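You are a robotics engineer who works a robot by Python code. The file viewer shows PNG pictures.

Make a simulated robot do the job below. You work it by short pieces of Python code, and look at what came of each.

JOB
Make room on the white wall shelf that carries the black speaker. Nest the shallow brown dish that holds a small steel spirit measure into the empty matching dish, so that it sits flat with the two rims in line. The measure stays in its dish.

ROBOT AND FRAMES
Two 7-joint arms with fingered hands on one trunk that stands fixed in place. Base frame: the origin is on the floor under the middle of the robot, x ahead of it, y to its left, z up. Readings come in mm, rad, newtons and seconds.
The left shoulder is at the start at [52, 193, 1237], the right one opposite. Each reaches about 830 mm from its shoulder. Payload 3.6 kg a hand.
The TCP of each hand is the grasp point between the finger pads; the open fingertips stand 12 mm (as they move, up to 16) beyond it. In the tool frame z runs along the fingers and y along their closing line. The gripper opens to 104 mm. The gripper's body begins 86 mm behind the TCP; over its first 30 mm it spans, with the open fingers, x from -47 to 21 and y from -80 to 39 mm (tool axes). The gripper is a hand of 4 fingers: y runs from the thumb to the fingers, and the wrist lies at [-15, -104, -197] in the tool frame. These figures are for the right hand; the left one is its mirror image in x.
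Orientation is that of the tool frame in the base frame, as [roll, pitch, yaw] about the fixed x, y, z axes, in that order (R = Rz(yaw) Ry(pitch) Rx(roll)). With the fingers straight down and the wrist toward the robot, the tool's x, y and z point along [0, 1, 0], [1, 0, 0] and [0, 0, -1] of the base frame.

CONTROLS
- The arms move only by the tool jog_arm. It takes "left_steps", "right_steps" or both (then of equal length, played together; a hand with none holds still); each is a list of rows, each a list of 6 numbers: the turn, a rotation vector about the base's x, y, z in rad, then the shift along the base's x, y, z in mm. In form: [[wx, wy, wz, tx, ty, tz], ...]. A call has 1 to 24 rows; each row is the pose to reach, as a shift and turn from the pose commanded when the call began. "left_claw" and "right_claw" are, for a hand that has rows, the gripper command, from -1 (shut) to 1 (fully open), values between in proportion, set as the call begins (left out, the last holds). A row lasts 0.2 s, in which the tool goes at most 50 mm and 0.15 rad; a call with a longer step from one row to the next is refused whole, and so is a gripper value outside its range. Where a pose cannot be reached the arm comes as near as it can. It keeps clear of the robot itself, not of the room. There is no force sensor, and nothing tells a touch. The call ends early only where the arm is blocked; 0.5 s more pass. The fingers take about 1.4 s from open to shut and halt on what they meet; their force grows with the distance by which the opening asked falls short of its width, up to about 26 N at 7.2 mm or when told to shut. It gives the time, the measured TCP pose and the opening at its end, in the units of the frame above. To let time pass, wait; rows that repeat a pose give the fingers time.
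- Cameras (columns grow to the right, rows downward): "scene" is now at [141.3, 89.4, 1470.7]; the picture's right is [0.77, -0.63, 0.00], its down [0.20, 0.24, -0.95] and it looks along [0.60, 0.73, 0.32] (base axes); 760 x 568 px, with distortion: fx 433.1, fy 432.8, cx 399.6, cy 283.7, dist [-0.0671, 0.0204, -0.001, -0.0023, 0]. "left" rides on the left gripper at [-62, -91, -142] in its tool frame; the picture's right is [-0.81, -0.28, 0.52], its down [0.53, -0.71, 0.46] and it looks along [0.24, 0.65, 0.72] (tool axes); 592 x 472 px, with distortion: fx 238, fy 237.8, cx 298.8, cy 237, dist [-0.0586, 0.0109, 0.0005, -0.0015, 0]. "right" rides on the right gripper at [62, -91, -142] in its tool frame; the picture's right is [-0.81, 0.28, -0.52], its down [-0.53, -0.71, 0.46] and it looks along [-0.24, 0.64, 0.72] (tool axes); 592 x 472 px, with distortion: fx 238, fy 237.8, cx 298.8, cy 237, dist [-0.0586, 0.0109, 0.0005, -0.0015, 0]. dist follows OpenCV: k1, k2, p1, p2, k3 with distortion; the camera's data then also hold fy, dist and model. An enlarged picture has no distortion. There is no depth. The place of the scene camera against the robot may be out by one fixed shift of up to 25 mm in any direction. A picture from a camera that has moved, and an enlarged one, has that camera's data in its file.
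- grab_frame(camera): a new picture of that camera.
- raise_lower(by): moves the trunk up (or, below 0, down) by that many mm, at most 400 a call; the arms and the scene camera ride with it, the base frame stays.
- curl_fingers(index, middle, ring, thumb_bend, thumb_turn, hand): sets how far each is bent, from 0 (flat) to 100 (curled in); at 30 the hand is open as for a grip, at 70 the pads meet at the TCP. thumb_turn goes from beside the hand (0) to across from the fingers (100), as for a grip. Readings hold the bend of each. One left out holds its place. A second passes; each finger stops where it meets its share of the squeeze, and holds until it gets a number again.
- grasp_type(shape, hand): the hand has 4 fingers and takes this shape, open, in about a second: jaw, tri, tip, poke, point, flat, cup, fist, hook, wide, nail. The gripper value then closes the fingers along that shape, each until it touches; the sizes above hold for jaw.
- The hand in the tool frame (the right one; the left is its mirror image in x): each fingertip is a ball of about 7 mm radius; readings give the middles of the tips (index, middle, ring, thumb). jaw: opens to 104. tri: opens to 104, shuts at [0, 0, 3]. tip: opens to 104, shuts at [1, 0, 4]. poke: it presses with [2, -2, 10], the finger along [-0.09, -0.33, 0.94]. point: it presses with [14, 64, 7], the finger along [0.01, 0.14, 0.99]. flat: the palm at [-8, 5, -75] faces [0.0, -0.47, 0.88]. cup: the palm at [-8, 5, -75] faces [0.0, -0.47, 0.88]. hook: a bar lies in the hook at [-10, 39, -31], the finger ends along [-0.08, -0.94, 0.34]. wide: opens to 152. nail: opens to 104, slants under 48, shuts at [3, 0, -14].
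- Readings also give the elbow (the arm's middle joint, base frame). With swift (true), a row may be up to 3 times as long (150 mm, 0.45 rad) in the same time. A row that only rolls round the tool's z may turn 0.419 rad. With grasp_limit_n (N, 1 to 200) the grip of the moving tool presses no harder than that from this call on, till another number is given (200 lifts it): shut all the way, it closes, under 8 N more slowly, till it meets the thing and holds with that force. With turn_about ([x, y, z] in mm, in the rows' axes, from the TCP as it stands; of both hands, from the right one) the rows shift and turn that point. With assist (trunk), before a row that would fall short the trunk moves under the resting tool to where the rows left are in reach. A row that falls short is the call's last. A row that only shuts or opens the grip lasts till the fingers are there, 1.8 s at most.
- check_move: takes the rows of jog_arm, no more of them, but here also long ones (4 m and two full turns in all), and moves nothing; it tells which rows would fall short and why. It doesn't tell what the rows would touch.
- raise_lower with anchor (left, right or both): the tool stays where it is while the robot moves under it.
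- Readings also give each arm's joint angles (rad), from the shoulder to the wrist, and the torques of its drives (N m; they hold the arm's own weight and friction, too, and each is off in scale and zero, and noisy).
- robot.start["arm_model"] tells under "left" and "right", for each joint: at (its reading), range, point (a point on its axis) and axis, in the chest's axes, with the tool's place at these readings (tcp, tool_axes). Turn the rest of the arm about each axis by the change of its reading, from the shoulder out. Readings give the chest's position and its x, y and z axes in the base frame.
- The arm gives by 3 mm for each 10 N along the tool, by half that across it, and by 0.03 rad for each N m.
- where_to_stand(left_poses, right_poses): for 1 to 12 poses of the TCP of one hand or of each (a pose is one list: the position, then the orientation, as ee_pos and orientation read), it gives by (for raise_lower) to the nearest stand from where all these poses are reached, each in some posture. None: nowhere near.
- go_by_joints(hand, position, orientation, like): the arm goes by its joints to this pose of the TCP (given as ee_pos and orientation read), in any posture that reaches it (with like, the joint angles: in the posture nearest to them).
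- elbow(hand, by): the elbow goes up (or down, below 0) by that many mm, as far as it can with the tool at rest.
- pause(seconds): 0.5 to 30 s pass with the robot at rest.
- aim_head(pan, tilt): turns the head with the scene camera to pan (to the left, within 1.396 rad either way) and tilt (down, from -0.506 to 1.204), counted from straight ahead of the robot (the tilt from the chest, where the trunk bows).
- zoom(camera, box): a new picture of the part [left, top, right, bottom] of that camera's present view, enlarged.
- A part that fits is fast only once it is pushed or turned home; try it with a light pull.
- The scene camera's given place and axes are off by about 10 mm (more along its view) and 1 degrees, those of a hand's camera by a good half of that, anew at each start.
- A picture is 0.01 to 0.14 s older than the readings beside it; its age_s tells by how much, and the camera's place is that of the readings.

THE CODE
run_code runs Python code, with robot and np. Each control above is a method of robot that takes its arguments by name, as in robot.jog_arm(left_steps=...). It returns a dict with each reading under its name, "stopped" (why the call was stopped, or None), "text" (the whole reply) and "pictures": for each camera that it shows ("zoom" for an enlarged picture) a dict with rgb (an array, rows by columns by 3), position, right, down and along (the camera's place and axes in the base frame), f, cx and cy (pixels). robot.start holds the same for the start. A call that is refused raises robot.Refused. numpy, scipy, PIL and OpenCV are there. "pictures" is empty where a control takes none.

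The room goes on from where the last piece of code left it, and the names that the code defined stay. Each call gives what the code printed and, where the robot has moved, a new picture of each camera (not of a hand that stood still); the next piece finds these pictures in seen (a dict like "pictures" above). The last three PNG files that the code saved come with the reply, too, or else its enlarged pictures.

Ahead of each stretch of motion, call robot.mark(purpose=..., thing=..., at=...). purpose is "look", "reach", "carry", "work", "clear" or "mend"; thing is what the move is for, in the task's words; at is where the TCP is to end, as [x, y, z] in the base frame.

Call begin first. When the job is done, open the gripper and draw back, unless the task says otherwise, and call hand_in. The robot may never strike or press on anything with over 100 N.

Request:
begin()

```text
The code runs in /workdir/runs/start0.
t: 0.0
left_ee_pos: [367.2, 192.8, 1475.5]
left_orientation: [-3.141, 0.002, 1.572]
left_gripper_width: 103.5
left_shape: jaw
left_bend: [30.0, 30.0, 30.0, 30.0, 97.0]
left_fingertips: [[-6.1, 58.2, 2.8], [10.8, 59.1, 3.6], [28.3, 59.7, -0.1], [-0.2, -58.8, 2.1]]
left_joint angles: [0.215, 2.461, 1.107, 1.47, 2.135, -1.693, 0.686]
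left_joint torques: [5.98, 6.81, 2.87, -4.33, -0.26, 0.51, -0.05]
left_elbow: [105.3, 369.0, 1489.1]
right_ee_pos: [350.1, -107.7, 1474.7]
right_orientation: [3.14, -0.001, 1.571]
right_gripper_width: 103.6
right_shape: jaw
right_bend: [30.0, 30.0, 30.0, 30.0, 97.0]
right_fingertips: [[5.8, 57.6, 3.3], [-11.4, 58.4, 4.9], [-27.4, 59.1, 0.2], [-0.5, -59.5, 3.0]]
right_joint angles: [2.93, 0.546, -1.321, 1.482, 1.85, -2.011, 1.035]
right_joint torques: [8.62, -1.51, 3.02, -3.1, -0.49, 0.42, 0.06]
right_elbow: [201.3, -329.3, 1476.5]
trunk travel left (down, up): [-464.0, 72.0]
chest position: [33.6, -0.3, 1243.7]
chest axes: [[0.9316, 0.0, -0.3636], [0.0, 1.0, 0.0], [0.3636, 0.0, 0.9316]]
head pan, tilt: [0.885, -0.321]
at 0 s; pictures: scene, right, left
```

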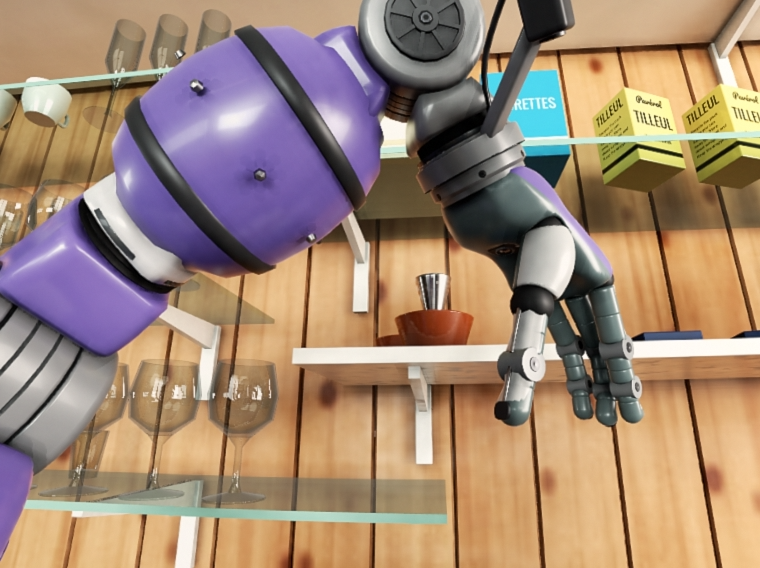

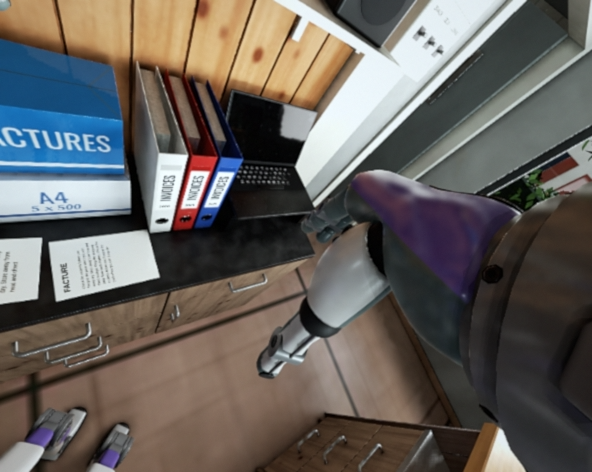

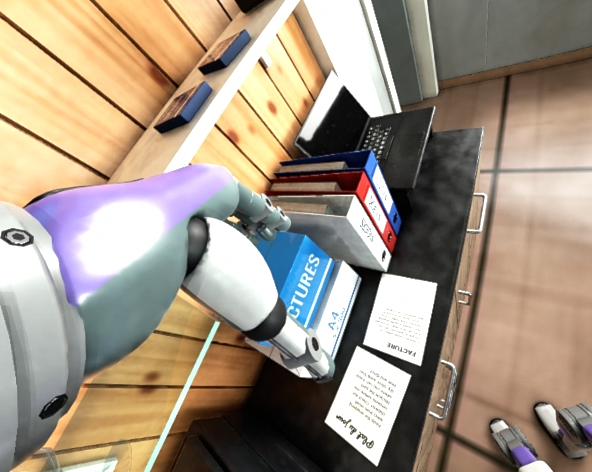

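```python
import json
s=robot.start
for k,v in s.items():
    if k=='pictures':
        for c,p in v.items():
            print(c,{a:(b if a!='rgb' else b.shape) for a,b in p.items()})
    elif k!='text': print(k,v)
z=robot.zoom(camera='scene',box=[340,250,520,385])
print({a:(b if a!='rgb' else b.shape) for a,b in z['pictures']['zoom'].items()})
```

```text
stopped None
t 0.0
left_ee_pos [367.2, 192.8, 1475.5]
left_orientation [-3.141, 0.002, 1.572]
left_gripper_width 103.5
left_shape jaw
left_bend [30.0, 30.0, 30.0, 30.0, 97.0]
left_fingertips [[-6.1, 58.2, 2.8], [10.8, 59.1, 3.6], [28.3, 59.7, -0.1], [-0.2, -58.8, 2.1]]
left_joint angles [0.215, 2.461, 1.107, 1.47, 2.135, -1.693, 0.686]
left_joint torques [5.98, 6.81, 2.87, -4.33, -0.26, 0.51, -0.05]
left_elbow [105.3, 369.0, 1489.1]
right_ee_pos [350.1, -107.7, 1474.7]
right_orientation [3.14, -0.001, 1.571]
right_gripper_width 103.6
right_shape jaw
right_bend [30.0, 30.0, 30.0, 30.0, 97.0]
right_fingertips [[5.8, 57.6, 3.3], [-11.4, 58.4, 4.9], [-27.4, 59.1, 0.2], [-0.5, -59.5, 3.0]]
right_joint angles [2.93, 0.546, -1.321, 1.482, 1.85, -2.011, 1.035]
right_joint torques [8.62, -1.51, 3.02, -3.1, -0.49, 0.42, 0.06]
right_elbow [201.3, -329.3, 1476.5]
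trunk travel left (down, up) [-464.0, 72.0]
chest position [33.6, -0.3, 1243.7]
chest axes [[0.9316, 0.0, -0.3636], [0.0, 1.0, 0.0], [0.3636, 0.0, 0.9316]]
head pan, tilt [0.885, -0.321]
scene {'position': array([ 141.3,   89.4, 1470.7]), 'right': array([ 0.7735, -0.6337,  0.    ]), 'down': array([ 0.1998,  0.2439, -0.949 ]), 'along': array([0.6014, 0.7341, 0.3152]), 'f': 433.1, 'cx': 399.6, 'cy': 283.7, 'fy': 432.8, 'dist': array([-0.0671,  0.0204, -0.001 , -0.0023,  0.    ]), 'model': 'radial', 'age_s': 0.041, 'rgb': (568, 760, 3)}
right {'position': array([ 261.3,  -46.3, 1616.8]), 'right': array([ 0.2749, -0.8113,  0.5159]), 'down': array([-0.7139, -0.5317, -0.4557]), 'along': array([ 0.644 , -0.243 , -0.7254]), 'f': 238.0, 'cx': 298.8, 'cy': 237.0, 'fy': 237.8, 'dist': array([-0.0586,  0.0109,  0.0005, -0.0015,  0.    ]), 'model': 'radial', 'age_s': 0.041, 'rgb': (472, 592, 3)}
left {'position': array([ 277.4,  129.2, 1618.5]), 'right': array([-0.2756, -0.8114, -0.5155]), 'down': array([-0.7136,  0.532 , -0.4558]), 'along': array([ 0.6441,  0.2422, -0.7257]), 'f': 238.0, 'cx': 298.8, 'cy': 237.0, 'fy': 237.8, 'dist': array([-0.0586,  0.0109,  0.0005, -0.0015,  0.    ]), 'model': 'radial', 'age_s': 0.039, 'rgb': (472, 592, 3)}
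arm_model {'left': {'at': [0.21555, 2.46091, 1.10602, 1.47027, 2.13436, -1.69314, 0.68661], 'range': [[-1.15192, 2.96706], [-0.40143, 2.56563], [-2.56563, 2.56563], [0.03491, 2.51327], [-2.86234, 2.86234], [-2.00713, 2.00713], [-3.00197, 3.00197]], 'point': [[20.0, 124.6, 0.0], [20.0, 192.6, 0.0], [4.4, 251.5, 71.1], [-22.6, 368.7, 255.7], [-0.8, 331.1, 342.0], [57.8, 208.1, 482.7], [104.7, 208.1, 453.8]], 'axis': [[0.0, -1.0, 0.0], [0.9769, 0.0, 0.2138], [0.1662, -0.6293, -0.7592], [0.9336, 0.3484, -0.0844], [-0.2993, 0.6281, -0.7183], [-0.332, -0.7743, -0.5387], [-0.8514, 0.0, 0.5246]], 'slides': [False, False, False, False, False, False, False], 'tcp': [227.0, 193.0, 337.1], 'tool_axes': [[-0.0008, 1.0, -0.0012], [0.9313, 0.0012, 0.3642], [0.3642, -0.0009, -0.9313]]}, 'right': {'at': [2.92971, 0.54611, -1.32104, 1.48109, 1.84918, -2.0101, 1.03481], 'range': [[-1.15192, 2.96706], [-0.40143, 2.56563], [-2.56563, 2.56563], [0.03491, 2.51327], [-2.86234, 2.86234], [-2.00713, 2.00713], [-3.00197, 3.00197]], 'point': [[20.0, -124.6, 0.0], [20.0, -192.6, 0.0], [36.8, -241.2, 78.2], [72.1, -330.5, 276.5], [66.7, -276.0, 356.2], [43.3, -123.6, 477.0], [90.1, -123.6, 448.1]], 'axis': [[0.0, -1.0, 0.0], [0.9777, 0.0, -0.2102], [0.1796, -0.5194, 0.8354], [-0.9743, -0.2112, 0.0782], [-0.1192, 0.7782, 0.6167], [0.4515, -0.5107, 0.7317], [0.851, 0.0, -0.5251]], 'slides': [False, False, False, False, False, False, False], 'tcp': [212.3, -108.6, 331.2], 'tool_axes': [[0.0, 1.0, 0.0], [0.9315, 0.0, 0.3636], [0.3636, 0.0, -0.9315]]}}
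{'position': array([ 141.3,   89.4, 1470.7]), 'right': array([ 0.7735, -0.6337,  0.    ]), 'down': array([ 0.1998,  0.2439, -0.949 ]), 'along': array([0.6014, 0.7341, 0.3152]), 'f': 1804.2, 'cx': 250.7, 'cy': 141.2, 'age_s': 0.041, 'rgb': (568, 760, 3)}
at 0 s; pictures: 002_zoom.png
```

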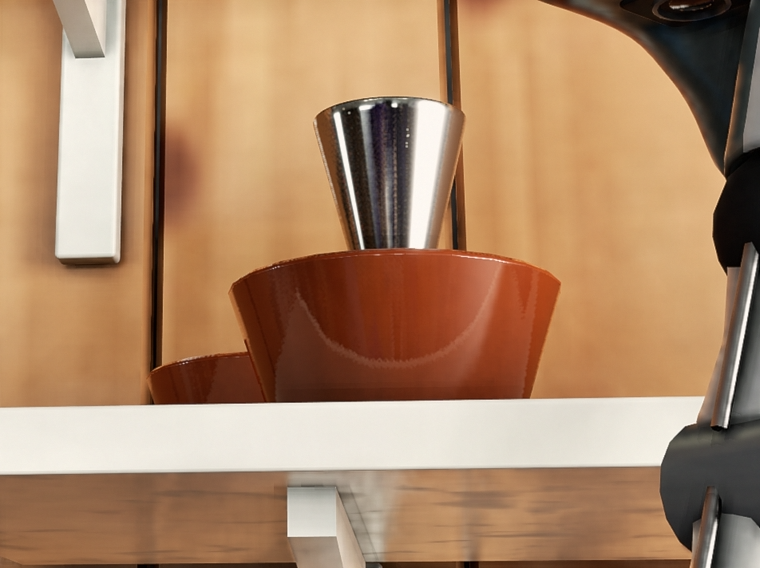

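```python
import cv2
from PIL import Image
from scipy.spatial.transform import Rotation as Rot
np.set_printoptions(precision=3,suppress=True,linewidth=160)
def ray(p,u,v):
    if 'dist' in p and p.get('dist') is not None:
        K=np.array([[p['f'],0,p['cx']],[0,p.get('fy',p['f']),p['cy']],[0,0,1]])
        x,y=cv2.undistortPointsIter(np.array([[[u,v]]],float),K,np.array(p['dist'],float),None,None,(cv2.TERM_CRITERIA_COUNT|cv2.TERM_CRITERIA_EPS,100,1e-9))[0,0]
    else:
        x=(u-p['cx'])/p['f'];y=(v-p['cy'])/p['f']
    d=x*np.array(p['right'])+y*np.array(p['down'])+np.array(p['along'])
    return d/np.linalg.norm(d)
def proj(p,X):
    X=np.atleast_2d(X).astype(float)-p['position']
    c=np.stack([X@p['right'],X@p['down'],X@p['along']],1)
    x=c[:,0]/c[:,2];y=c[:,1]/c[:,2]
    if p.get('dist') is not None:
        k1,k2,p1,p2,k3=p['dist'];r2=x*x+y*y;q=1+k1*r2+k2*r2*r2+k3*r2**3
        x,y=x*q+2*p1*x*y+p2*(r2+2*x*x),y*q+p1*(r2+2*y*y)+2*p2*x*y
    return np.stack([p['f']*x+p['cx'],p.get('fy',p['f'])*y+p['cy']],1)
def atz(p,u,v,z):
    d=ray(p,u,v);return p['position']+d*(z-p['position'][2])/d[2]
def tri(obs):
    A=np.zeros((3,3));b=np.zeros(3)
    for p,u,v in obs:
        d=ray(p,u,v);M=np.eye(3)-np.outer(d,d);A+=M;b+=M@p['position']
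    X=np.linalg.solve(A,b)
    return X,[ (proj(p,X)[0]-[u,v]).round(1) for p,u,v in obs]
def save(p,name,sc=2):
    im=Image.fromarray(p['rgb']);im.resize((int(im.width*sc),int(im.height*sc)),Image.LANCZOS).save(name)
S0=robot.start['pictures']
save(S0['scene'],'s0.png',2);save(S0['left'],'l0.png',2);save(S0['right'],'r0.png',2)
```

```text
at 0 s; pictures: s0.png, l0.png, r0.png
```

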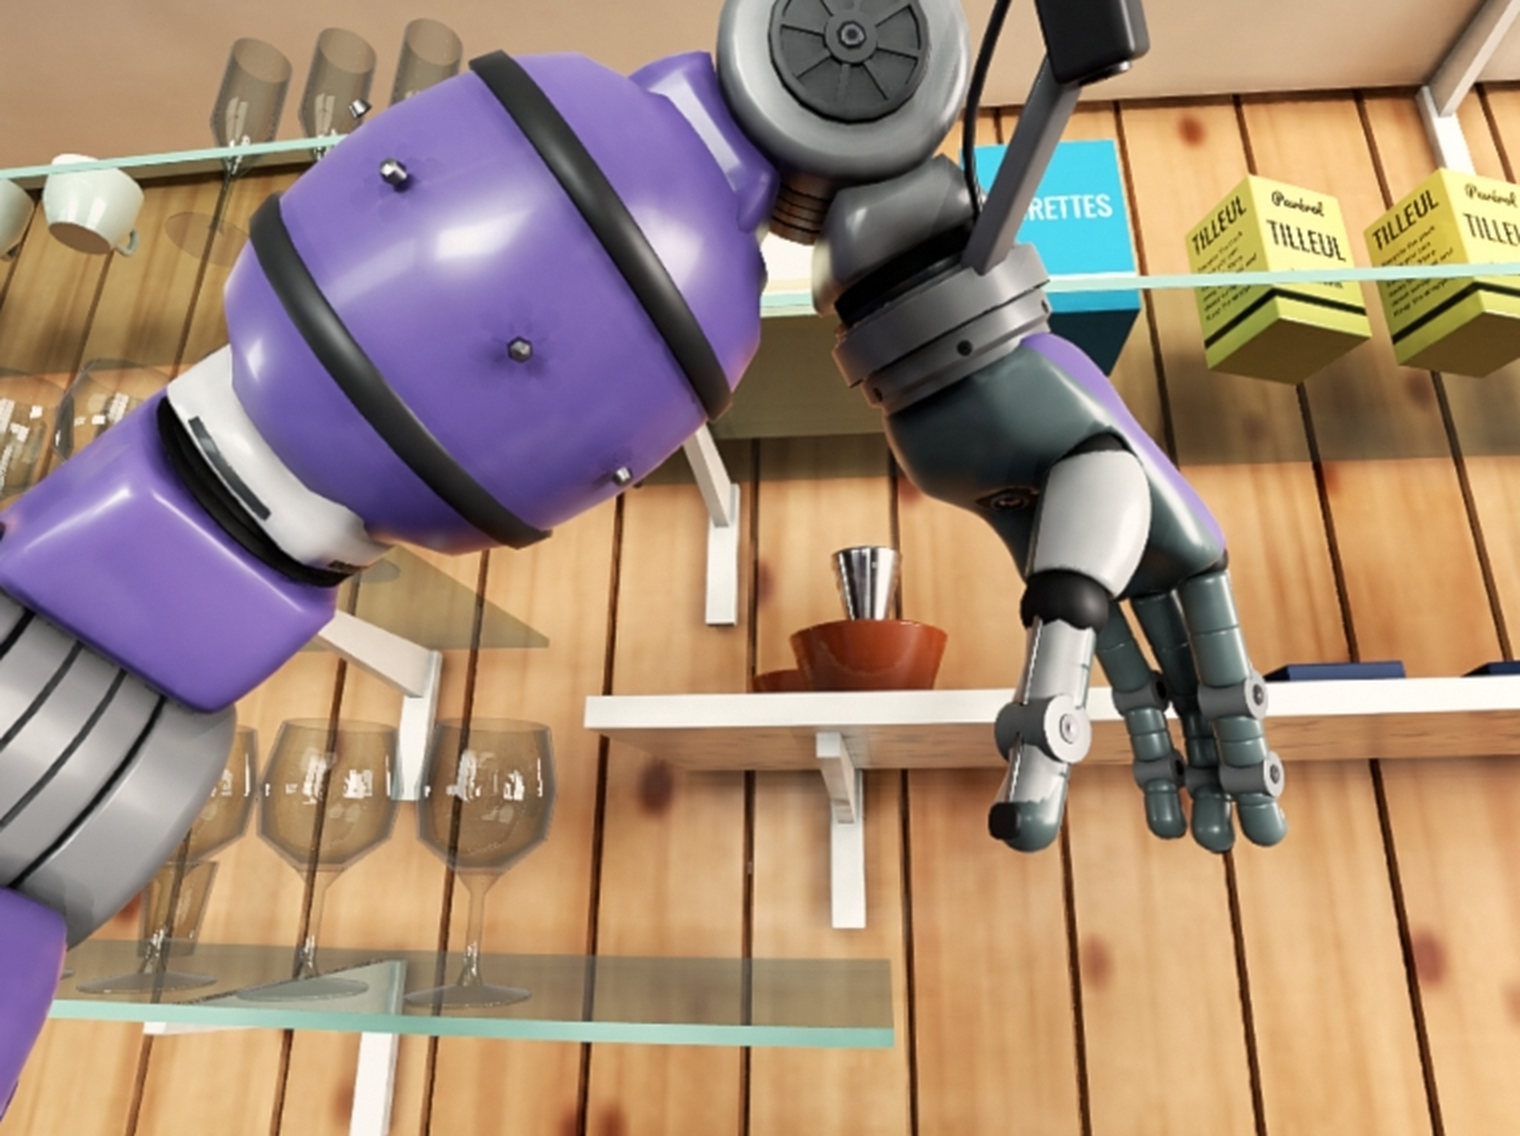

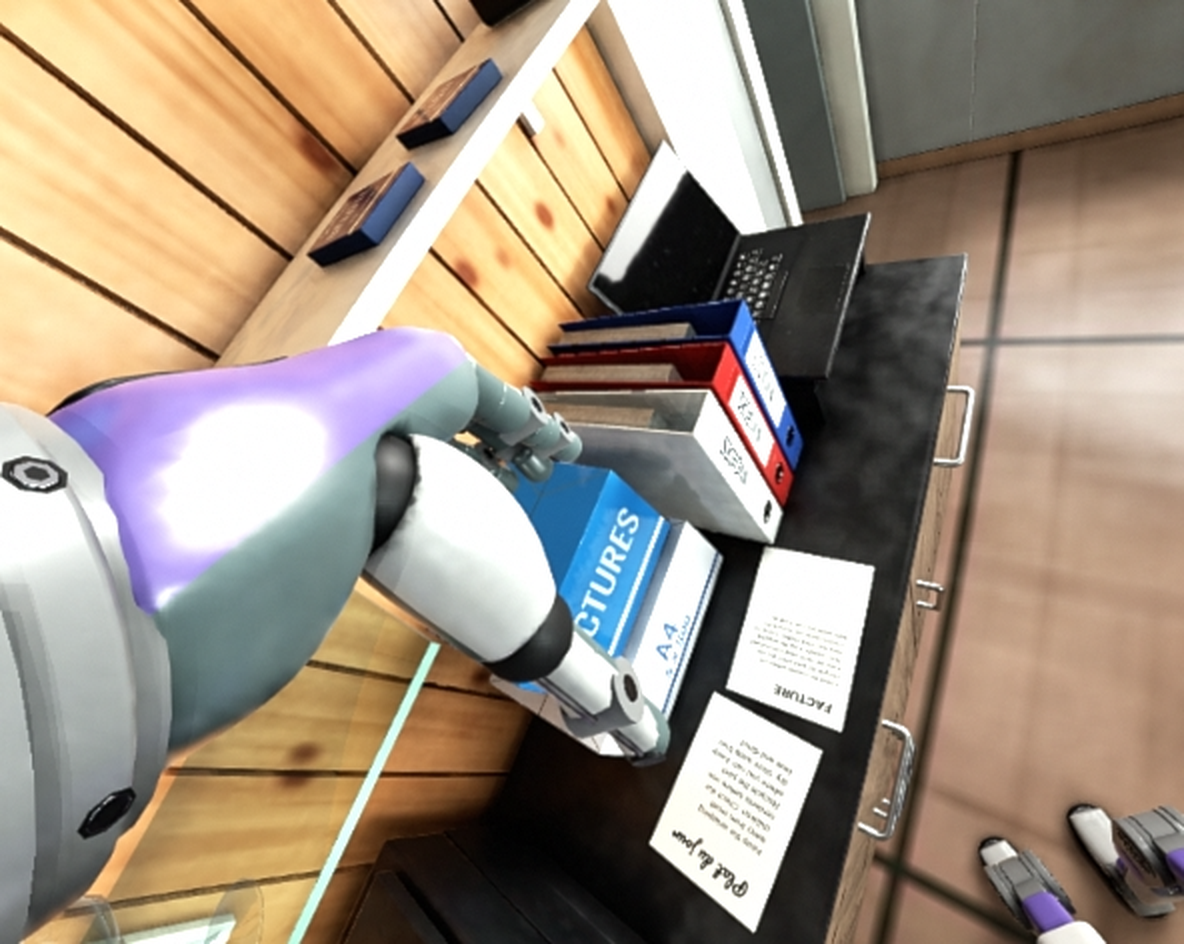

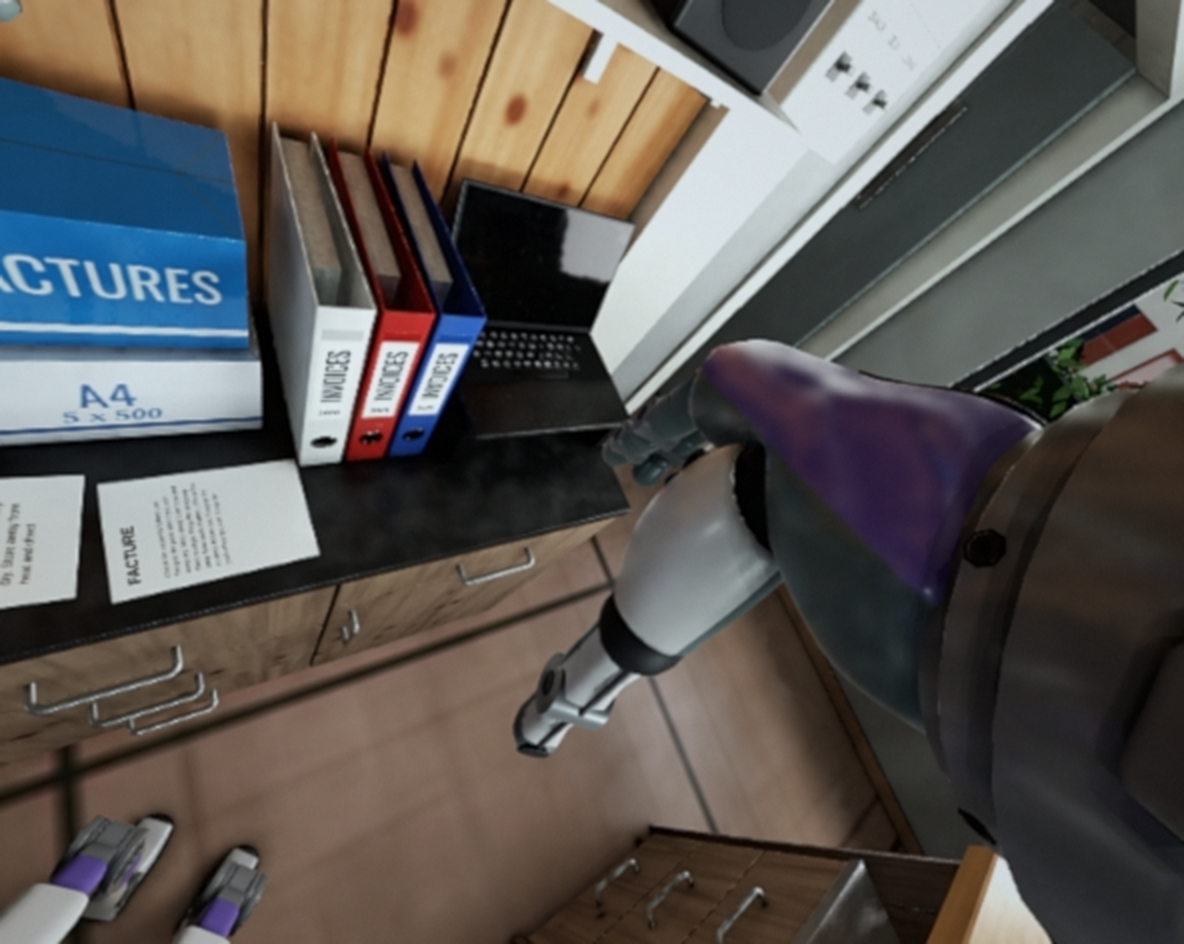

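```python
def plane(p,pts):
    D=np.array([ray(p,u,v) for u,v in pts]);n=np.linalg.svd(D)[2][-1];return n,n@p['position']
def line2(a,b):
    d=np.cross(a[0],b[0]);d/=np.linalg.norm(d)
    X=np.linalg.solve(np.array([a[0],b[0],d]),[a[1],b[1],0]);return X,d
h=lambda L:[(u/2-.25,v/2-.25) for u,v in L]
a=plane(S0['scene'],h([(586,697),(1000,688),(1520,674)]));b=plane(S0['left'],h([(330,340),(575,0)]))
print(line2(a,b))
a2=plane(S0['scene'],h([(586,727),(1520,709)]));b2=plane(S0['left'],h([(380,328),(603,0)]))
print(line2(a2,b2))
for n in (a[0],a2[0]):
    d=np.cross(n,[0,0,1]);print(d/np.linalg.norm(d))
# blue box corner
print(tri([(S0['scene'],1285/2,664/2),(S0['left'],378/2,243/2)]))
print(tri([(S0['scene'],1403/2,661/2),(S0['left'],410/2,163/2)]))
z1=robot.zoom(camera='scene',box=[270,300,450,435])
z2=robot.zoom(camera='scene',box=[580,270,760,405])
z3=robot.zoom(camera='left',box=[130,0,330,160])
```

```text
(array([ 408.726,  395.707, 1543.572]), array([ 0.698, -0.716, -0.001]))
(array([ 395.93 ,  396.258, 1527.21 ]), array([-0.71 ,  0.704,  0.001]))
[ 0.703 -0.711  0.   ]
[-0.718  0.696  0.   ]
(array([ 560.139,  232.158, 1552.234]), [array([14.4, -3.1]), array([-6.3,  9.3])])
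(array([ 619.987,  199.999, 1557.524]), [array([13.7, -4.7]), array([-5. ,  9.2])])
at 0 s; pictures: 003_zoom.png, 004_zoom.png, 005_zoom.png
```

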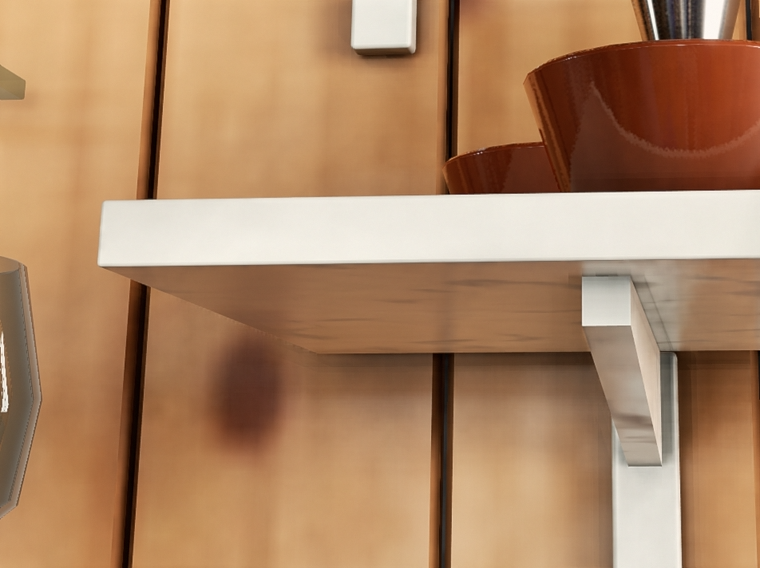

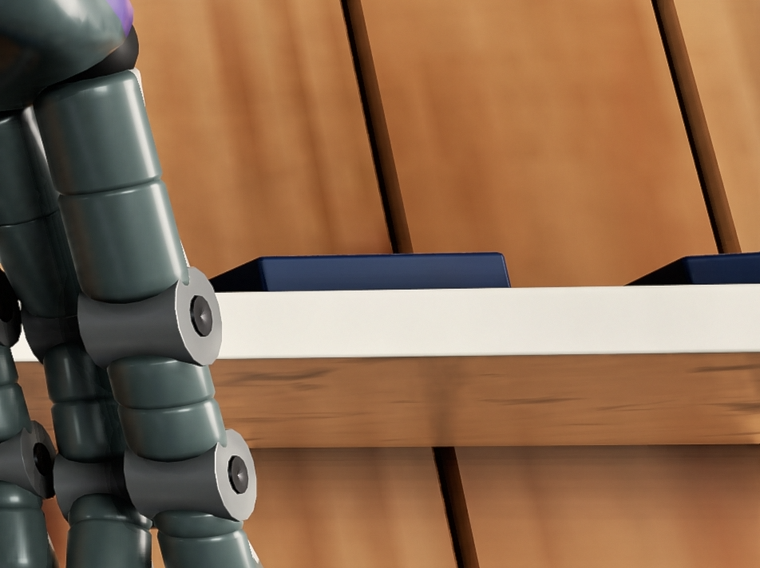

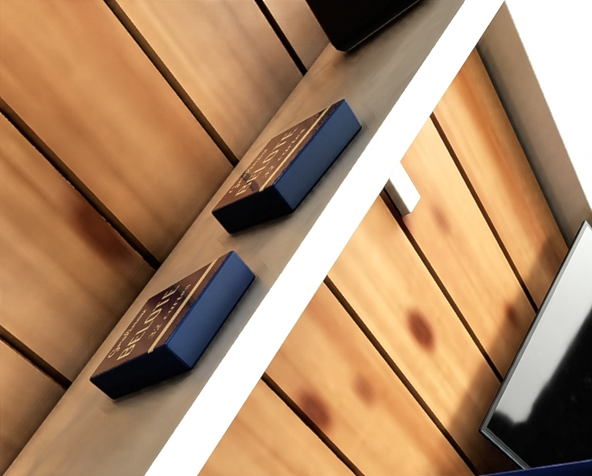

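```python
U=np.array([.7071,-.7071,0]);W=np.array([.7071,.7071,0]);Z=np.array([0,0,1.])
B=np.array([U,W,Z])
sh=lambda X:B@np.array(X)
bs=lambda X:B.T@np.array(X,float)
def atw(p,u,v,w):
    d=ray(p,u,v);return p['position']+d*(w-p['position']@W)/(d@W)
P1=z1['pictures']['zoom'];P2=z2['pictures']['zoom'];P3=z3['pictures']['zoom'];PZ=z['pictures']['zoom']
print('cam',sh(S0['scene']['position']),'leftcam',sh(S0['left']['position']))
print('box',[ (sh(a),b) for a,b in [tri([(P2,261,257),(P3,155,350)]),tri([(P2,505,253),(P3,233,251)]),tri([(P2,687,256),(P3,272,185)])]])
wf=568
for n,(u,v) in dict(tl=(104,201),bl=(99,266)).items(): print(n,sh(atw(P1,u,v,wf)))
zb=atw(P1,99,266,wf)[2]
print('back',sh(atz(P1,318,353,zb)),sh(atz(P1,740,351,zb)))
ww=sh(atz(P1,318,353,zb))[1]
S=S0['scene']
print('glass back',sh(atw(S,700/2,484/2,ww)),sh(atw(S,1500/2,455/2,ww)))
zg=atw(S,1500/2,455/2,ww)[2]
print('glass front',sh(atz(S,1500/2,274/2,zg)),sh(atz(S,1100/2,290/2,zg)),sh(atz(S,780/2,305/2,zg)))
print('bracket',[sh(atw(S,u/2,v/2,ww)) for u,v in [(707,625),(736,625),(735,485),(722,525)]])
for w in (600,610,620,630):
    print(w,[sh(atw(PZ,u,v,w)) for u,v in [(230,291),(562,283),(314,122),(466,116)]])
for w in (690,710,730):
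    print(w,[sh(atw(PZ,u,v,w)) for u,v in [(147,379)]])
print('TCPs',sh(s['left_ee_pos']),sh(s['right_ee_pos']),'shoulders',sh([52,193,1237]),sh([52,-193,1237]))
```

```text
cam [  36.698  163.128 1470.7  ] leftcam [ 104.792  287.507 1618.5  ]
box [(array([ 246.913,  596.423, 1558.239]), [array([44.1, -7.2]), array([-13.3,  18.4])]), (array([ 298.121,  581.169, 1557.645]), [array([ 58.3, -18.6]), array([-13.4,  26.4])]), (array([ 342.282,  586.558, 1558.291]), [array([ 59.9, -23.4]), array([-11.9,  27.9])])]
tl [-107.066  568.    1543.167]
bl [-107.051  568.    1528.12 ]
back [-104.117  785.758 1528.12 ] [  40.743  792.754 1528.12 ]
glass back [-104.563  785.758 1751.188] [ 511.932  785.758 1750.584]
glass front [ 364.383  557.257 1750.584] [ 156.833  556.679 1750.584] [ -12.527  555.184 1750.584]
bracket [array([ -94.949,  785.758, 1635.041]), array([ -72.825,  785.758, 1634.488]), array([ -76.286,  785.758, 1749.069]), array([ -85.763,  785.758, 1715.436])]
600 [array([ -11.907,  600.   , 1577.256]), array([  70.105,  600.   , 1577.305]), array([   9.597,  600.   , 1621.171]), array([  48.332,  600.   , 1621.468])]
610 [array([ -13.02 ,  610.   , 1579.695]), array([  70.87 ,  610.   , 1579.745]), array([   8.977,  610.   , 1624.615]), array([  48.598,  610.   , 1624.919])]
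620 [array([ -14.133,  620.   , 1582.134]), array([  71.635,  620.   , 1582.185]), array([   8.356,  620.   , 1628.06 ]), array([  48.864,  620.   , 1628.37 ])]
630 [array([ -15.245,  630.   , 1584.573]), array([  72.4  ,  630.   , 1584.626]), array([   7.736,  630.   , 1631.504]), array([  49.13 ,  630.   , 1631.821])]
690 [array([ -46.705,  690.   , 1572.912])]
710 [array([ -49.871,  710.   , 1576.792])]
730 [array([ -53.037,  730.   , 1580.672])]
TCPs [ 123.318  395.976 1475.5  ] [ 323.71   171.401 1474.7  ] shoulders [ -99.701  173.239 1237.   ] [ 173.239  -99.701 1237.   ]
at 0 s; pictures: none, as the robot has not moved
```

```python
def Rof(o): return Rot.from_euler('xyz',o).as_matrix()
def tips(r,hand='left'):
    return np.array(r[hand+'_ee_pos'])+np.array(r[hand+'_fingertips'])@Rof(r[hand+'_orientation']).T
zt=robot.zoom(camera='scene',box=[480,320,660,455]);PT=zt['pictures']['zoom']
print(proj(PT,tips(s)))
print('lower glass',sh(atw(S,890/2,960/2,ww)));zl=atw(S,890/2,960/2,ww)[2]
print(sh(atz(S,893/2,1030/2,zl)),sh(atz(S,100/2,1000/2,zl)))
def Rg(yaw,pitch,roll):
    yaw,pitch,roll=np.radians([yaw,pitch,roll])
    zh=np.cos(yaw)*W+np.sin(yaw)*U; y=-np.cos(yaw)*U+np.sin(yaw)*W
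    z=np.cos(pitch)*zh-np.sin(pitch)*Z; x=np.cross(y,z)
    y2=np.cos(roll)*y-np.sin(roll)*x; x2=np.cross(y2,z)
    return np.array([x2,y2,z]).T
def pose(p,R): return list(map(float,bs(p)))+list(map(float,Rot.from_matrix(R).as_euler('xyz')))
for yaw in (0,15,30,45):
  for pit,rol in ((15,6),(20,15)):
    R=Rg(yaw,pit,rol)
    L=[pose(p,R) for p in ([10,500,1620],[29,615,1580],[29,615,1625],[-8,715,1625],[-8,715,1592])]
    print(yaw,pit,rol,robot.where_to_stand(left_poses=L)['text'])
```

```text
[[805.579 416.329]
 [681.496 423.038]
 [559.598 398.647]
 [302.786 402.966]]
lower glass [  35.71   785.758 1401.512]
[  36.655  547.358 1401.512] [-324.326  553.854 1401.512]
0 15 6 by: None
0 20 15 by: 0.0
15 15 6 by: 0.0
15 20 15 by: 0.0
30 15 6 by: 0.0
30 20 15 by: 0.0
45 15 6 by: 0.0
45 20 15 by: 0.0
at 0 s; pictures: scene, 006_zoom.png
```

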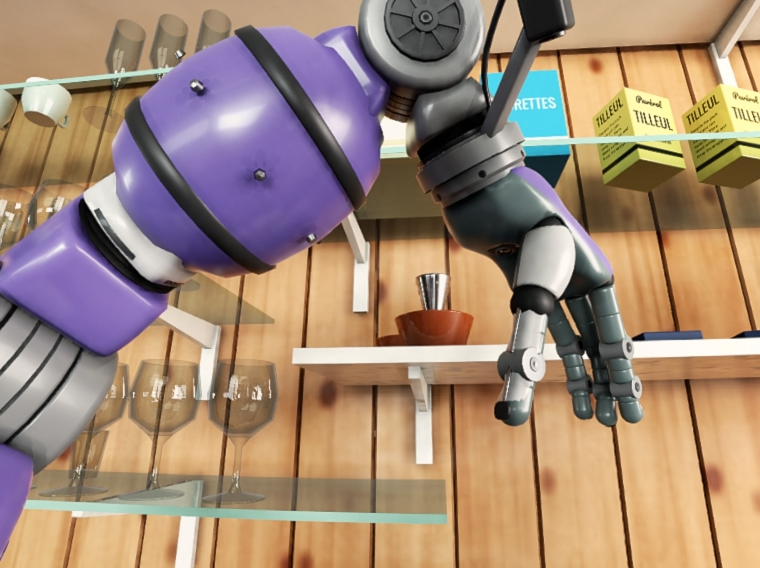

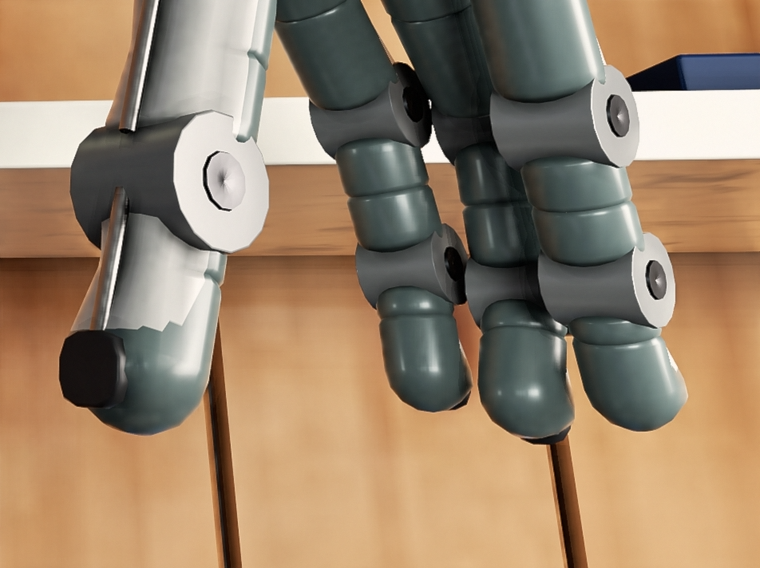

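```python
from scipy.optimize import least_squares
obsT=np.array([(635,385),(527,392),(427,368),(152,378)],float)
def adj(p,dp,dr=np.zeros(3)):
    q=dict(p);R=Rot.from_rotvec(dr).as_matrix();q['position']=p['position']+dp
    for k in('right','down','along'):q[k]=R@p[k]
    return q
def res(x):
    q=adj(PT,x[:3],x[3:]);r=[((proj(q,tips(s))-obsT)/6).ravel(),x[:3]/15,x[3:]/0.012]
    q2=adj(P2,x[:3],x[3:])
    for a,b in [((261,257),(155,350)),((505,253),(233,251)),((687,256),(272,185))]:
        r.append(np.concatenate(tri([(q2,*a),(P3,*b)])[1])/12)
    return np.concatenate(r)
o=least_squares(res,np.zeros(6),diff_step=None,x_scale=[1,1,1,.001,.001,.001],jac='3-point')
print(o.x,sh(o.x[:3]),o.fun)
def tri(obs):
    A=np.zeros((3,3));b=np.zeros(3)
    for p,u,v in obs:
        d=ray(p,u,v);M=np.eye(3)-np.outer(d,d);A+=M;b+=M@p['position']
    X=np.linalg.solve(A,b)
    return X,[ (proj(p,X)[0]-[u,v]) for p,u,v in obs]
o=least_squares(res,np.zeros(6),x_scale=[1,1,1,.001,.001,.001],jac='3-point')
print(o.x,sh(o.x[:3]),o.fun)
cs=o.x
Sa=adj(S,cs[:3],cs[3:])
a=plane(Sa,h([(586,697),(1000,688),(1520,674)]));b=plane(P3,[(145,474),(465,0)])
X,d=line2(a,b);print(sh(X),sh(d))
a=plane(Sa,h([(586,727),(1520,709)]));b=plane(P3,[(197,474),(503,0)])
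X,d=line2(a,b);print(sh(X),sh(d))
AM=s['arm_model']['left']
def fk(q,chest=None):
    cp=np.array(s['chest position'] if chest is None else chest[0]);CA=np.array(s['chest axes'] if chest is None else chest[1]).T
    R=np.eye(3);t=np.zeros(3);pts=[]
    for i in range(7):
        p=np.array(AM['point'][i]);ax=np.array(AM['axis'][i]);ax=ax/np.linalg.norm(ax)
        pts.append(R@p+t)
        Ri=Rot.from_rotvec(ax*(q[i]-AM['at'][i])).as_matrix()
        t=R@(p-Ri@p)+t;R=R@Ri
    return cp+CA@(R@np.array(AM['tcp'])+t),CA@R@np.array(AM['tool_axes']).T,cp+np.array(pts)@CA.T
print(fk(s['left_joint angles']))
```

```text
[-10.696 -23.97   -1.037  -0.003   0.012  -0.008] [  9.386 -24.513  -1.037] [ 0.056  0.023  0.522  0.045 -0.178  0.537 -0.274 -0.437 -0.713 -1.598 -0.069 -0.211  0.981 -0.645 -0.517  0.083  0.175 -0.208  0.317 -0.092 -0.075  0.15
  0.417 -0.15  -0.083  0.208]
[-10.855 -23.743  -1.152  -0.003   0.011  -0.009] [  9.113 -24.464  -1.152] [ 0.014  0.057  0.478  0.077 -0.226  0.568 -0.18  -0.48  -0.724 -1.583 -0.077 -0.211  0.941 -0.726 -0.561  0.092  0.186 -0.227  0.266 -0.072 -0.061  0.13
  0.358 -0.127 -0.071  0.177]
[  -3.974  567.011 1542.392] [ 1.     0.011 -0.002]
[  -3.847  566.492 1526.471] [-1.    -0.019  0.005]
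(array([ 367.577,  192.388, 1475.261]), array([[ 0.   ,  1.   ,  0.001],
       [ 1.   , -0.   , -0.001],
       [-0.001,  0.001, -1.   ]]), array([[  52.232,  124.3  , 1236.428],
       [  52.232,  192.3  , 1236.428],
       [  63.591,  251.193, 1308.336],
       [ 105.636,  368.367, 1490.126],
       [ 157.288,  330.752, 1562.614],
       [ 262.94 ,  207.711, 1672.432],
       [ 296.118,  207.646, 1628.452]]))
at 0 s; pictures: none, as the robot has not moved
```

```python
lo=np.array(AM['range'])[:,0];hi=np.array(AM['range'])[:,1]
def ik(p,R,q0,chest=None,wq=0.5):
    def f(q):
        P,RR,_=fk(q,chest);return np.concatenate([P-p,200*Rot.from_matrix(RR@R.T).as_rotvec(),wq*(q-q0)])
    o=least_squares(f,np.clip(q0,lo+1e-3,hi-1e-3),bounds=(lo,hi));return o.x,np.abs(o.fun[:6]).max()
def mkrows(p0,R0,poses):
    return [list(map(float,np.concatenate([Rot.from_matrix(R@R0.T).as_rotvec(),p-p0]))) for p,R in poses]
def interp(p0,R0,p1,R1,n,ease=True):
    rv=Rot.from_matrix(R1@R0.T).as_rotvec();out=[]
    for i in range(1,n+1):
        t=i/n
        if ease: t=0.5*t+0.5*(3*t*t-2*t**3)
        out.append((p0+(p1-p0)*t,Rot.from_rotvec(rv*t).as_matrix()@R0))
    return out
p0=np.array(s['left_ee_pos']);R0=Rof(s['left_orientation'])
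for yaw,pit,rol in ((20,18,12),(30,18,12),(40,18,12)):
    R=Rg(yaw,pit,rol);print('----',yaw,np.linalg.norm(Rot.from_matrix(R@R0.T).as_rotvec()))
    path=interp(p0,R0,bs([-10,505,1625]),R,19)+[(bs(x),R) for x in ([29,615,1580],[29,615,1625],[-8,715,1625],[-8,715,1592])]
    q=np.array(s['left_joint angles'])
    for i,(p,RR) in enumerate(path):
        q,e=ik(p,RR,q)
        if i%4==2 or i>18: print(i,q,round(e,1),'elbow',sh(fk(q)[2][3]).round(),'wrist',sh(fk(q)[2][5]).round())
    print(robot.check_move(left_steps=mkrows(p0,R0,path))['text'])
```

```text
---- 20 2.0848854569337325
2 [ 0.308  2.408  1.072  1.54   2.039 -1.653  0.86 ] 0.0 elbow [-212.  328. 1484.] wrist [   8.  320. 1672.]
6 [ 0.468  2.348  0.998  1.669  1.817 -1.617  1.234] 0.0 elbow [-249.  313. 1473.] wrist [ -30.  291. 1661.]
10 [ 0.583  2.361  0.905  1.768  1.553 -1.659  1.693] 0.0 elbow [-266.  294. 1473.] wrist [ -35.  268. 1647.]
14 [ 0.597  2.446  0.816  1.763  1.352 -1.766  2.107] 0.0 elbow [-255.  277. 1488.] wrist [ -11.  269. 1643.]
18 [ 0.553  2.532  0.758  1.679  1.256 -1.86   2.363] 0.0 elbow [-233.  268. 1503.] wrist [  15.  284. 1651.]
19 [ 0.333  2.477  0.666  1.614  1.104 -1.678  2.476] 0.0 elbow [-202.  322. 1492.] wrist [  54.  394. 1606.]
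20 [ 0.305  2.554  0.7    1.413  1.138 -1.638  2.346] 0.0 elbow [-182.  313. 1504.] wrist [  54.  394. 1651.]
21 [ 0.172  2.489  0.652  1.135  1.068 -1.395  2.207] 0.0 elbow [-171.  349. 1485.] wrist [  17.  494. 1651.]
22 [ 0.21   2.418  0.619  1.305  1.017 -1.428  2.309] 0.0 elbow [-192.  354. 1474.] wrist [  17.  494. 1618.]
every row is in reach
left fingertips at the last pose, as now bent (base frame): [[484.0, 565.0, 1608.0], [478.0, 568.0, 1592.0], [468.0, 568.0, 1578.0], [523.0, 458.0, 1580.0]]
---- 30 1.9590856506490426
2 [ 0.301  2.403  1.077  1.53   2.051 -1.653  0.845] 0.0 elbow [-212.  330. 1483.] wrist [   6.  324. 1673.]
6 [ 0.454  2.324  1.014  1.646  1.851 -1.604  1.188] 0.0 elbow [-251.  319. 1468.] wrist [ -39.  302. 1665.]
10 [ 0.578  2.302  0.935  1.746  1.597 -1.618  1.616] 0.0 elbow [-273.  306. 1461.] wrist [ -56.  280. 1651.]
14 [ 0.616  2.351  0.859  1.768  1.383 -1.692  2.015] 0.0 elbow [-272.  292. 1469.] wrist [ -43.  275. 1646.]
18 [ 0.595  2.418  0.809  1.721  1.269 -1.766  2.273] 0.0 elbow [-259.  283. 1483.] wrist [ -24.  283. 1651.]
19 [ 0.385  2.352  0.71   1.674  1.095 -1.569  2.374] 0.0 elbow [-233.  334. 1470.] wrist [  15.  393. 1606.]
20 [ 0.353  2.439  0.752  1.476  1.147 -1.533  2.256] 0.0 elbow [-212.  323. 1487.] wrist [  15.  393. 1651.]
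21 [ 0.221  2.382  0.715  1.19   1.097 -1.291  2.092] 0.0 elbow [-200.  356. 1470.] wrist [ -22.  493. 1651.]
22 [ 0.259  2.302  0.68   1.354  1.032 -1.319  2.187] 0.0 elbow [-221.  362. 1455.] wrist [ -22.  493. 1618.]
every row is in reach
left fingertips at the last pose, as now bent (base frame): [[493.0, 567.0, 1608.0], [488.0, 570.0, 1592.0], [479.0, 573.0, 1578.0], [513.0, 455.0, 1580.0]]
---- 40 1.838416095619131
2 [ 0.294  2.398  1.082  1.52   2.063 -1.653  0.829] 0.0 elbow [-212.  332. 1482.] wrist [   5.  328. 1674.]
6 [ 0.438  2.303  1.028  1.619  1.887 -1.595  1.14 ] 0.0 elbow [-251.  325. 1464.] wrist [ -46.  313. 1668.]
10 [ 0.565  2.249  0.963  1.714  1.649 -1.581  1.533] 0.0 elbow [-278.  316. 1450.] wrist [ -75.  295. 1656.]
14 [ 0.623  2.263  0.901  1.755  1.429 -1.621  1.911] 0.0 elbow [-284.  307. 1451.] wrist [ -74.  286. 1649.]
18 [ 0.622  2.306  0.859  1.738  1.299 -1.673  2.165] 0.0 elbow [-279.  300. 1460.] wrist [ -62.  289. 1651.]
19 [ 0.42   2.23   0.758  1.7    1.115 -1.456  2.245] 0.0 elbow [-257.  347. 1444.] wrist [ -23.  399. 1606.]
20 [ 0.383  2.329  0.804  1.503  1.184 -1.425  2.137] 0.0 elbow [-236.  335. 1467.] wrist [ -23.  399. 1651.]
21 [ 0.244  2.288  0.782  1.195  1.17  -1.188  1.935] 0.0 elbow [-221.  364. 1452.] wrist [ -60.  499. 1651.]
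22 [ 0.283  2.199  0.748  1.359  1.093 -1.209  2.025] 0.0 elbow [-242.  371. 1433.] wrist [ -60.  499. 1618.]
every row is in reach
left fingertips at the last pose, as now bent (base frame): [[503.0, 567.0, 1608.0], [499.0, 572.0, 1592.0], [489.0, 575.0, 1578.0], [503.0, 454.0, 1580.0]]
at 0 s; pictures: scene
```

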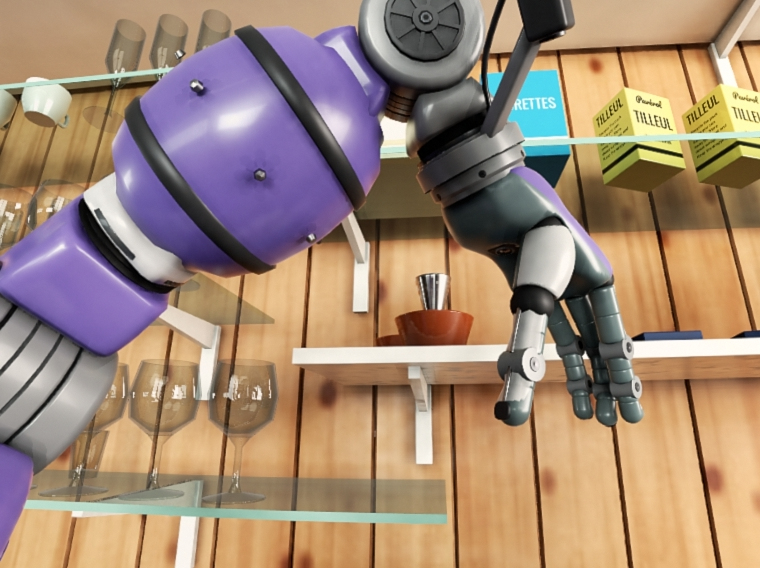

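```python
print('left glass shelf corner',sh(atw(Sa,550/2,645/2,790)))
R1=Rg(35,18,12);p1=bs([-45,495,1628])
path=interp(p0,R0,p1,R1,17)
box=np.array([[x,y,z] for x in(-24,47) for y in(-68,74) for z in(-129,12)]+[[-85,-110,-170],[-85,-70,-120]])
env=np.array([[sh(p+R@b) for b in box] for p,R in path]);print(env.reshape(-1,3).min(0),env.reshape(-1,3).max(0))
rows=mkrows(p0,R0,path)
c=robot.check_move(left_steps=rows);print(c['text'])
if 'every row is in reach' in c['text'] and env[...,1].max()<562:
    robot.mark(purpose='reach',thing='brown dish with the spirit measure',at=list(map(float,p1)))
    r1=robot.jog_arm(left_steps=rows);print(r1['text'])
```

```text
left glass shelf corner [-211.02   790.    1622.317]
[-188.086  259.421 1464.81 ] [ 185.595  552.831 1737.856]
every row is in reach
left fingertips at the last pose, as now bent (base frame): [[317.0, 438.0, 1644.0], [312.0, 442.0, 1628.0], [302.0, 445.0, 1614.0], [326.0, 325.0, 1616.0]]
t: 3.9
left_ee_pos: [316.4, 383.1, 1628.8]
left_orientation: [2.573, 1.195, 2.718]
left_gripper_width: 103.5
left_shape: jaw
left_bend: [30.0, 30.0, 30.0, 30.0, 97.0]
left_fingertips: [[-6.1, 58.2, 2.8], [10.8, 59.1, 3.6], [28.3, 59.7, -0.1], [-0.2, -58.8, 2.1]]
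left_joint angles: [0.691, 2.309, 0.829, 1.745, 1.283, -1.754, 2.143]
left_joint torques: [0.61, 10.14, 2.12, -3.98, -0.52, 0.48, -0.14]
left_elbow: [-0.6, 407.9, 1459.2]
right_ee_pos: [350.1, -107.6, 1474.8]
right_orientation: [3.14, -0.001, 1.571]
right_gripper_width: 103.6
right_shape: jaw
right_bend: [30.0, 30.0, 30.0, 30.0, 97.0]
right_fingertips: [[5.8, 57.6, 3.3], [-11.4, 58.4, 4.9], [-27.4, 59.1, 0.2], [-0.5, -59.5, 3.0]]
right_joint angles: [2.927, 0.548, -1.321, 1.484, 1.85, -2.009, 1.037]
right_joint torques: [8.57, -1.93, 2.94, -3.18, -0.49, 0.42, 0.07]
right_elbow: [201.5, -331.8, 1479.0]
left joints allow a turn about the tool's z of: [3.84, -1.047]
trunk travel left (down, up): [-464.0, 72.0]
chest position: [32.2, -0.3, 1243.7]
chest axes: [[0.9321, 0.0, -0.3622], [0.0, 1.0, -0.0001], [0.3622, 0.0001, 0.9321]]
head pan, tilt: [0.885, -0.321]
at 4 s; pictures: scene, left
```

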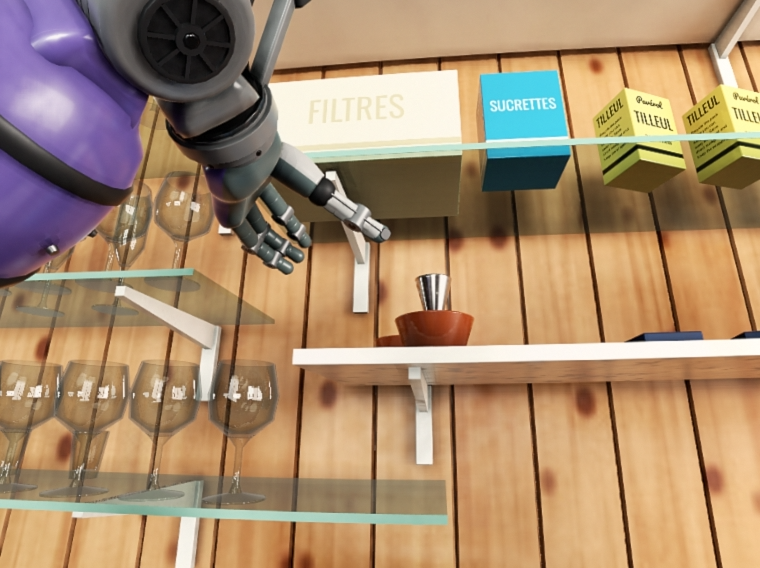

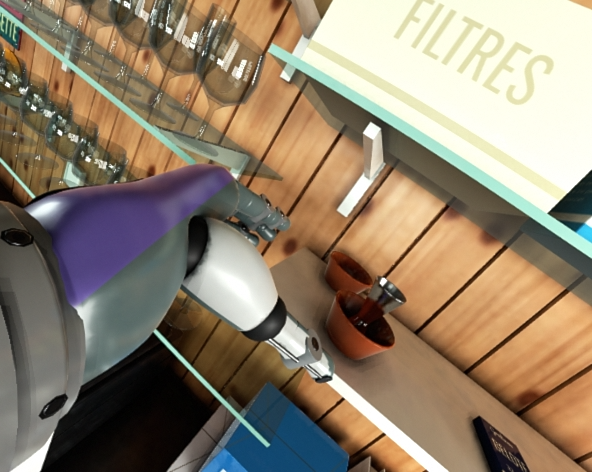

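```python
L1=seen['left'];S1=seen['scene']
ZL1=robot.zoom(camera='left',box=[285,235,440,365])['pictures']['zoom']
ZS1=robot.zoom(camera='scene',box=[240,170,420,305])['pictures']['zoom']
ZL1b=robot.zoom(camera='left',box=[215,165,340,265])['pictures']['zoom']
print(sh(L1['position']))
print(proj(adj(ZS1,cs[:3],cs[3:]),tips(r1)),proj(ZL1b,tips(r1)),proj(L1,tips(r1)))
```

```text
[ -31.042  337.075 1713.5  ]
[[267.2   306.972]
 [237.226 366.974]
 [191.385 420.434]
 [580.54  275.271]] [[324.076 284.92 ]
 [257.212 330.652]
 [176.707 367.112]
 [501.526 941.008]] [[283.271 224.628]
 [269.021 234.372]
 [251.906 242.134]
 [320.647 362.405]]
at 4 s; pictures: 023_zoom.png, 024_zoom.png, 025_zoom.png
```

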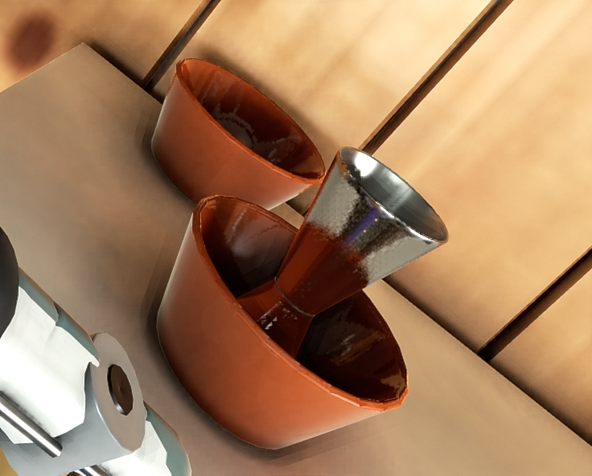

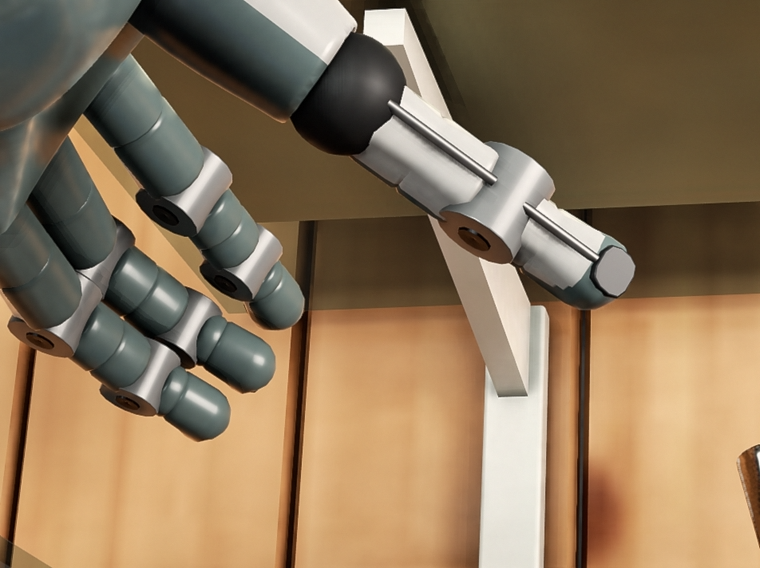

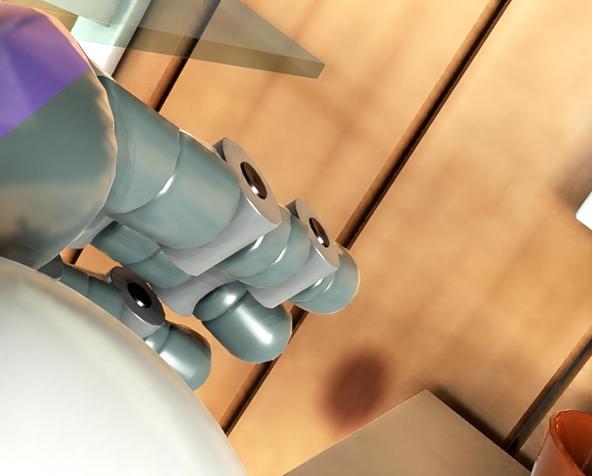

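```python
ZA=robot.zoom(camera='left',box=[310,272,410,362])['pictures']['zoom']
ZB=robot.zoom(camera='left',box=[305,232,405,312])['pictures']['zoom']
ZC=robot.zoom(camera='scene',box=[365,262,491,356])['pictures']['zoom']
def grid(p,name,box=None,sc=2,step=50,pts=None,lines=None):
    im=p['rgb'].copy()
    if box is None: box=[0,0,im.shape[1],im.shape[0]]
    im=cv2.resize(im[box[1]:box[3],box[0]:box[2]],None,fx=sc,fy=sc,interpolation=cv2.INTER_CUBIC)
    T=lambda u,v:(int(round((u-box[0]+.5)*sc-.5)),int(round((v-box[1]+.5)*sc-.5)))
    if step:
      for u in range((box[0]+step-1)//step*step,box[2],step):
        cv2.putText(im,str(u),(T(u,0)[0]+2,12),0,.4,(0,0,255),1)
        for v in range((box[1]+step-1)//step*step,box[3],step): cv2.drawMarker(im,T(u,v),(0,255,255),0,7,1)
      for v in range((box[1]+step-1)//step*step,box[3],step): cv2.putText(im,str(v),(0,T(0,v)[1]-2),0,.4,(0,0,255),1)
    if pts is not None:
        for u,v in pts: cv2.circle(im,T(u,v),1,(0,255,0),-1)
    Image.fromarray(im).save(name)
grid(ZA,'a.png',step=0);grid(ZB,'b.png',step=0);grid(ZC,'c.png',step=0)
print(ZA['rgb'].shape,ZB['rgb'].shape,ZC['rgb'].shape)
```

```text
(476, 592, 3) (476, 592, 3) (568, 760, 3)
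at 4 s; pictures: a.png, b.png, c.png
```

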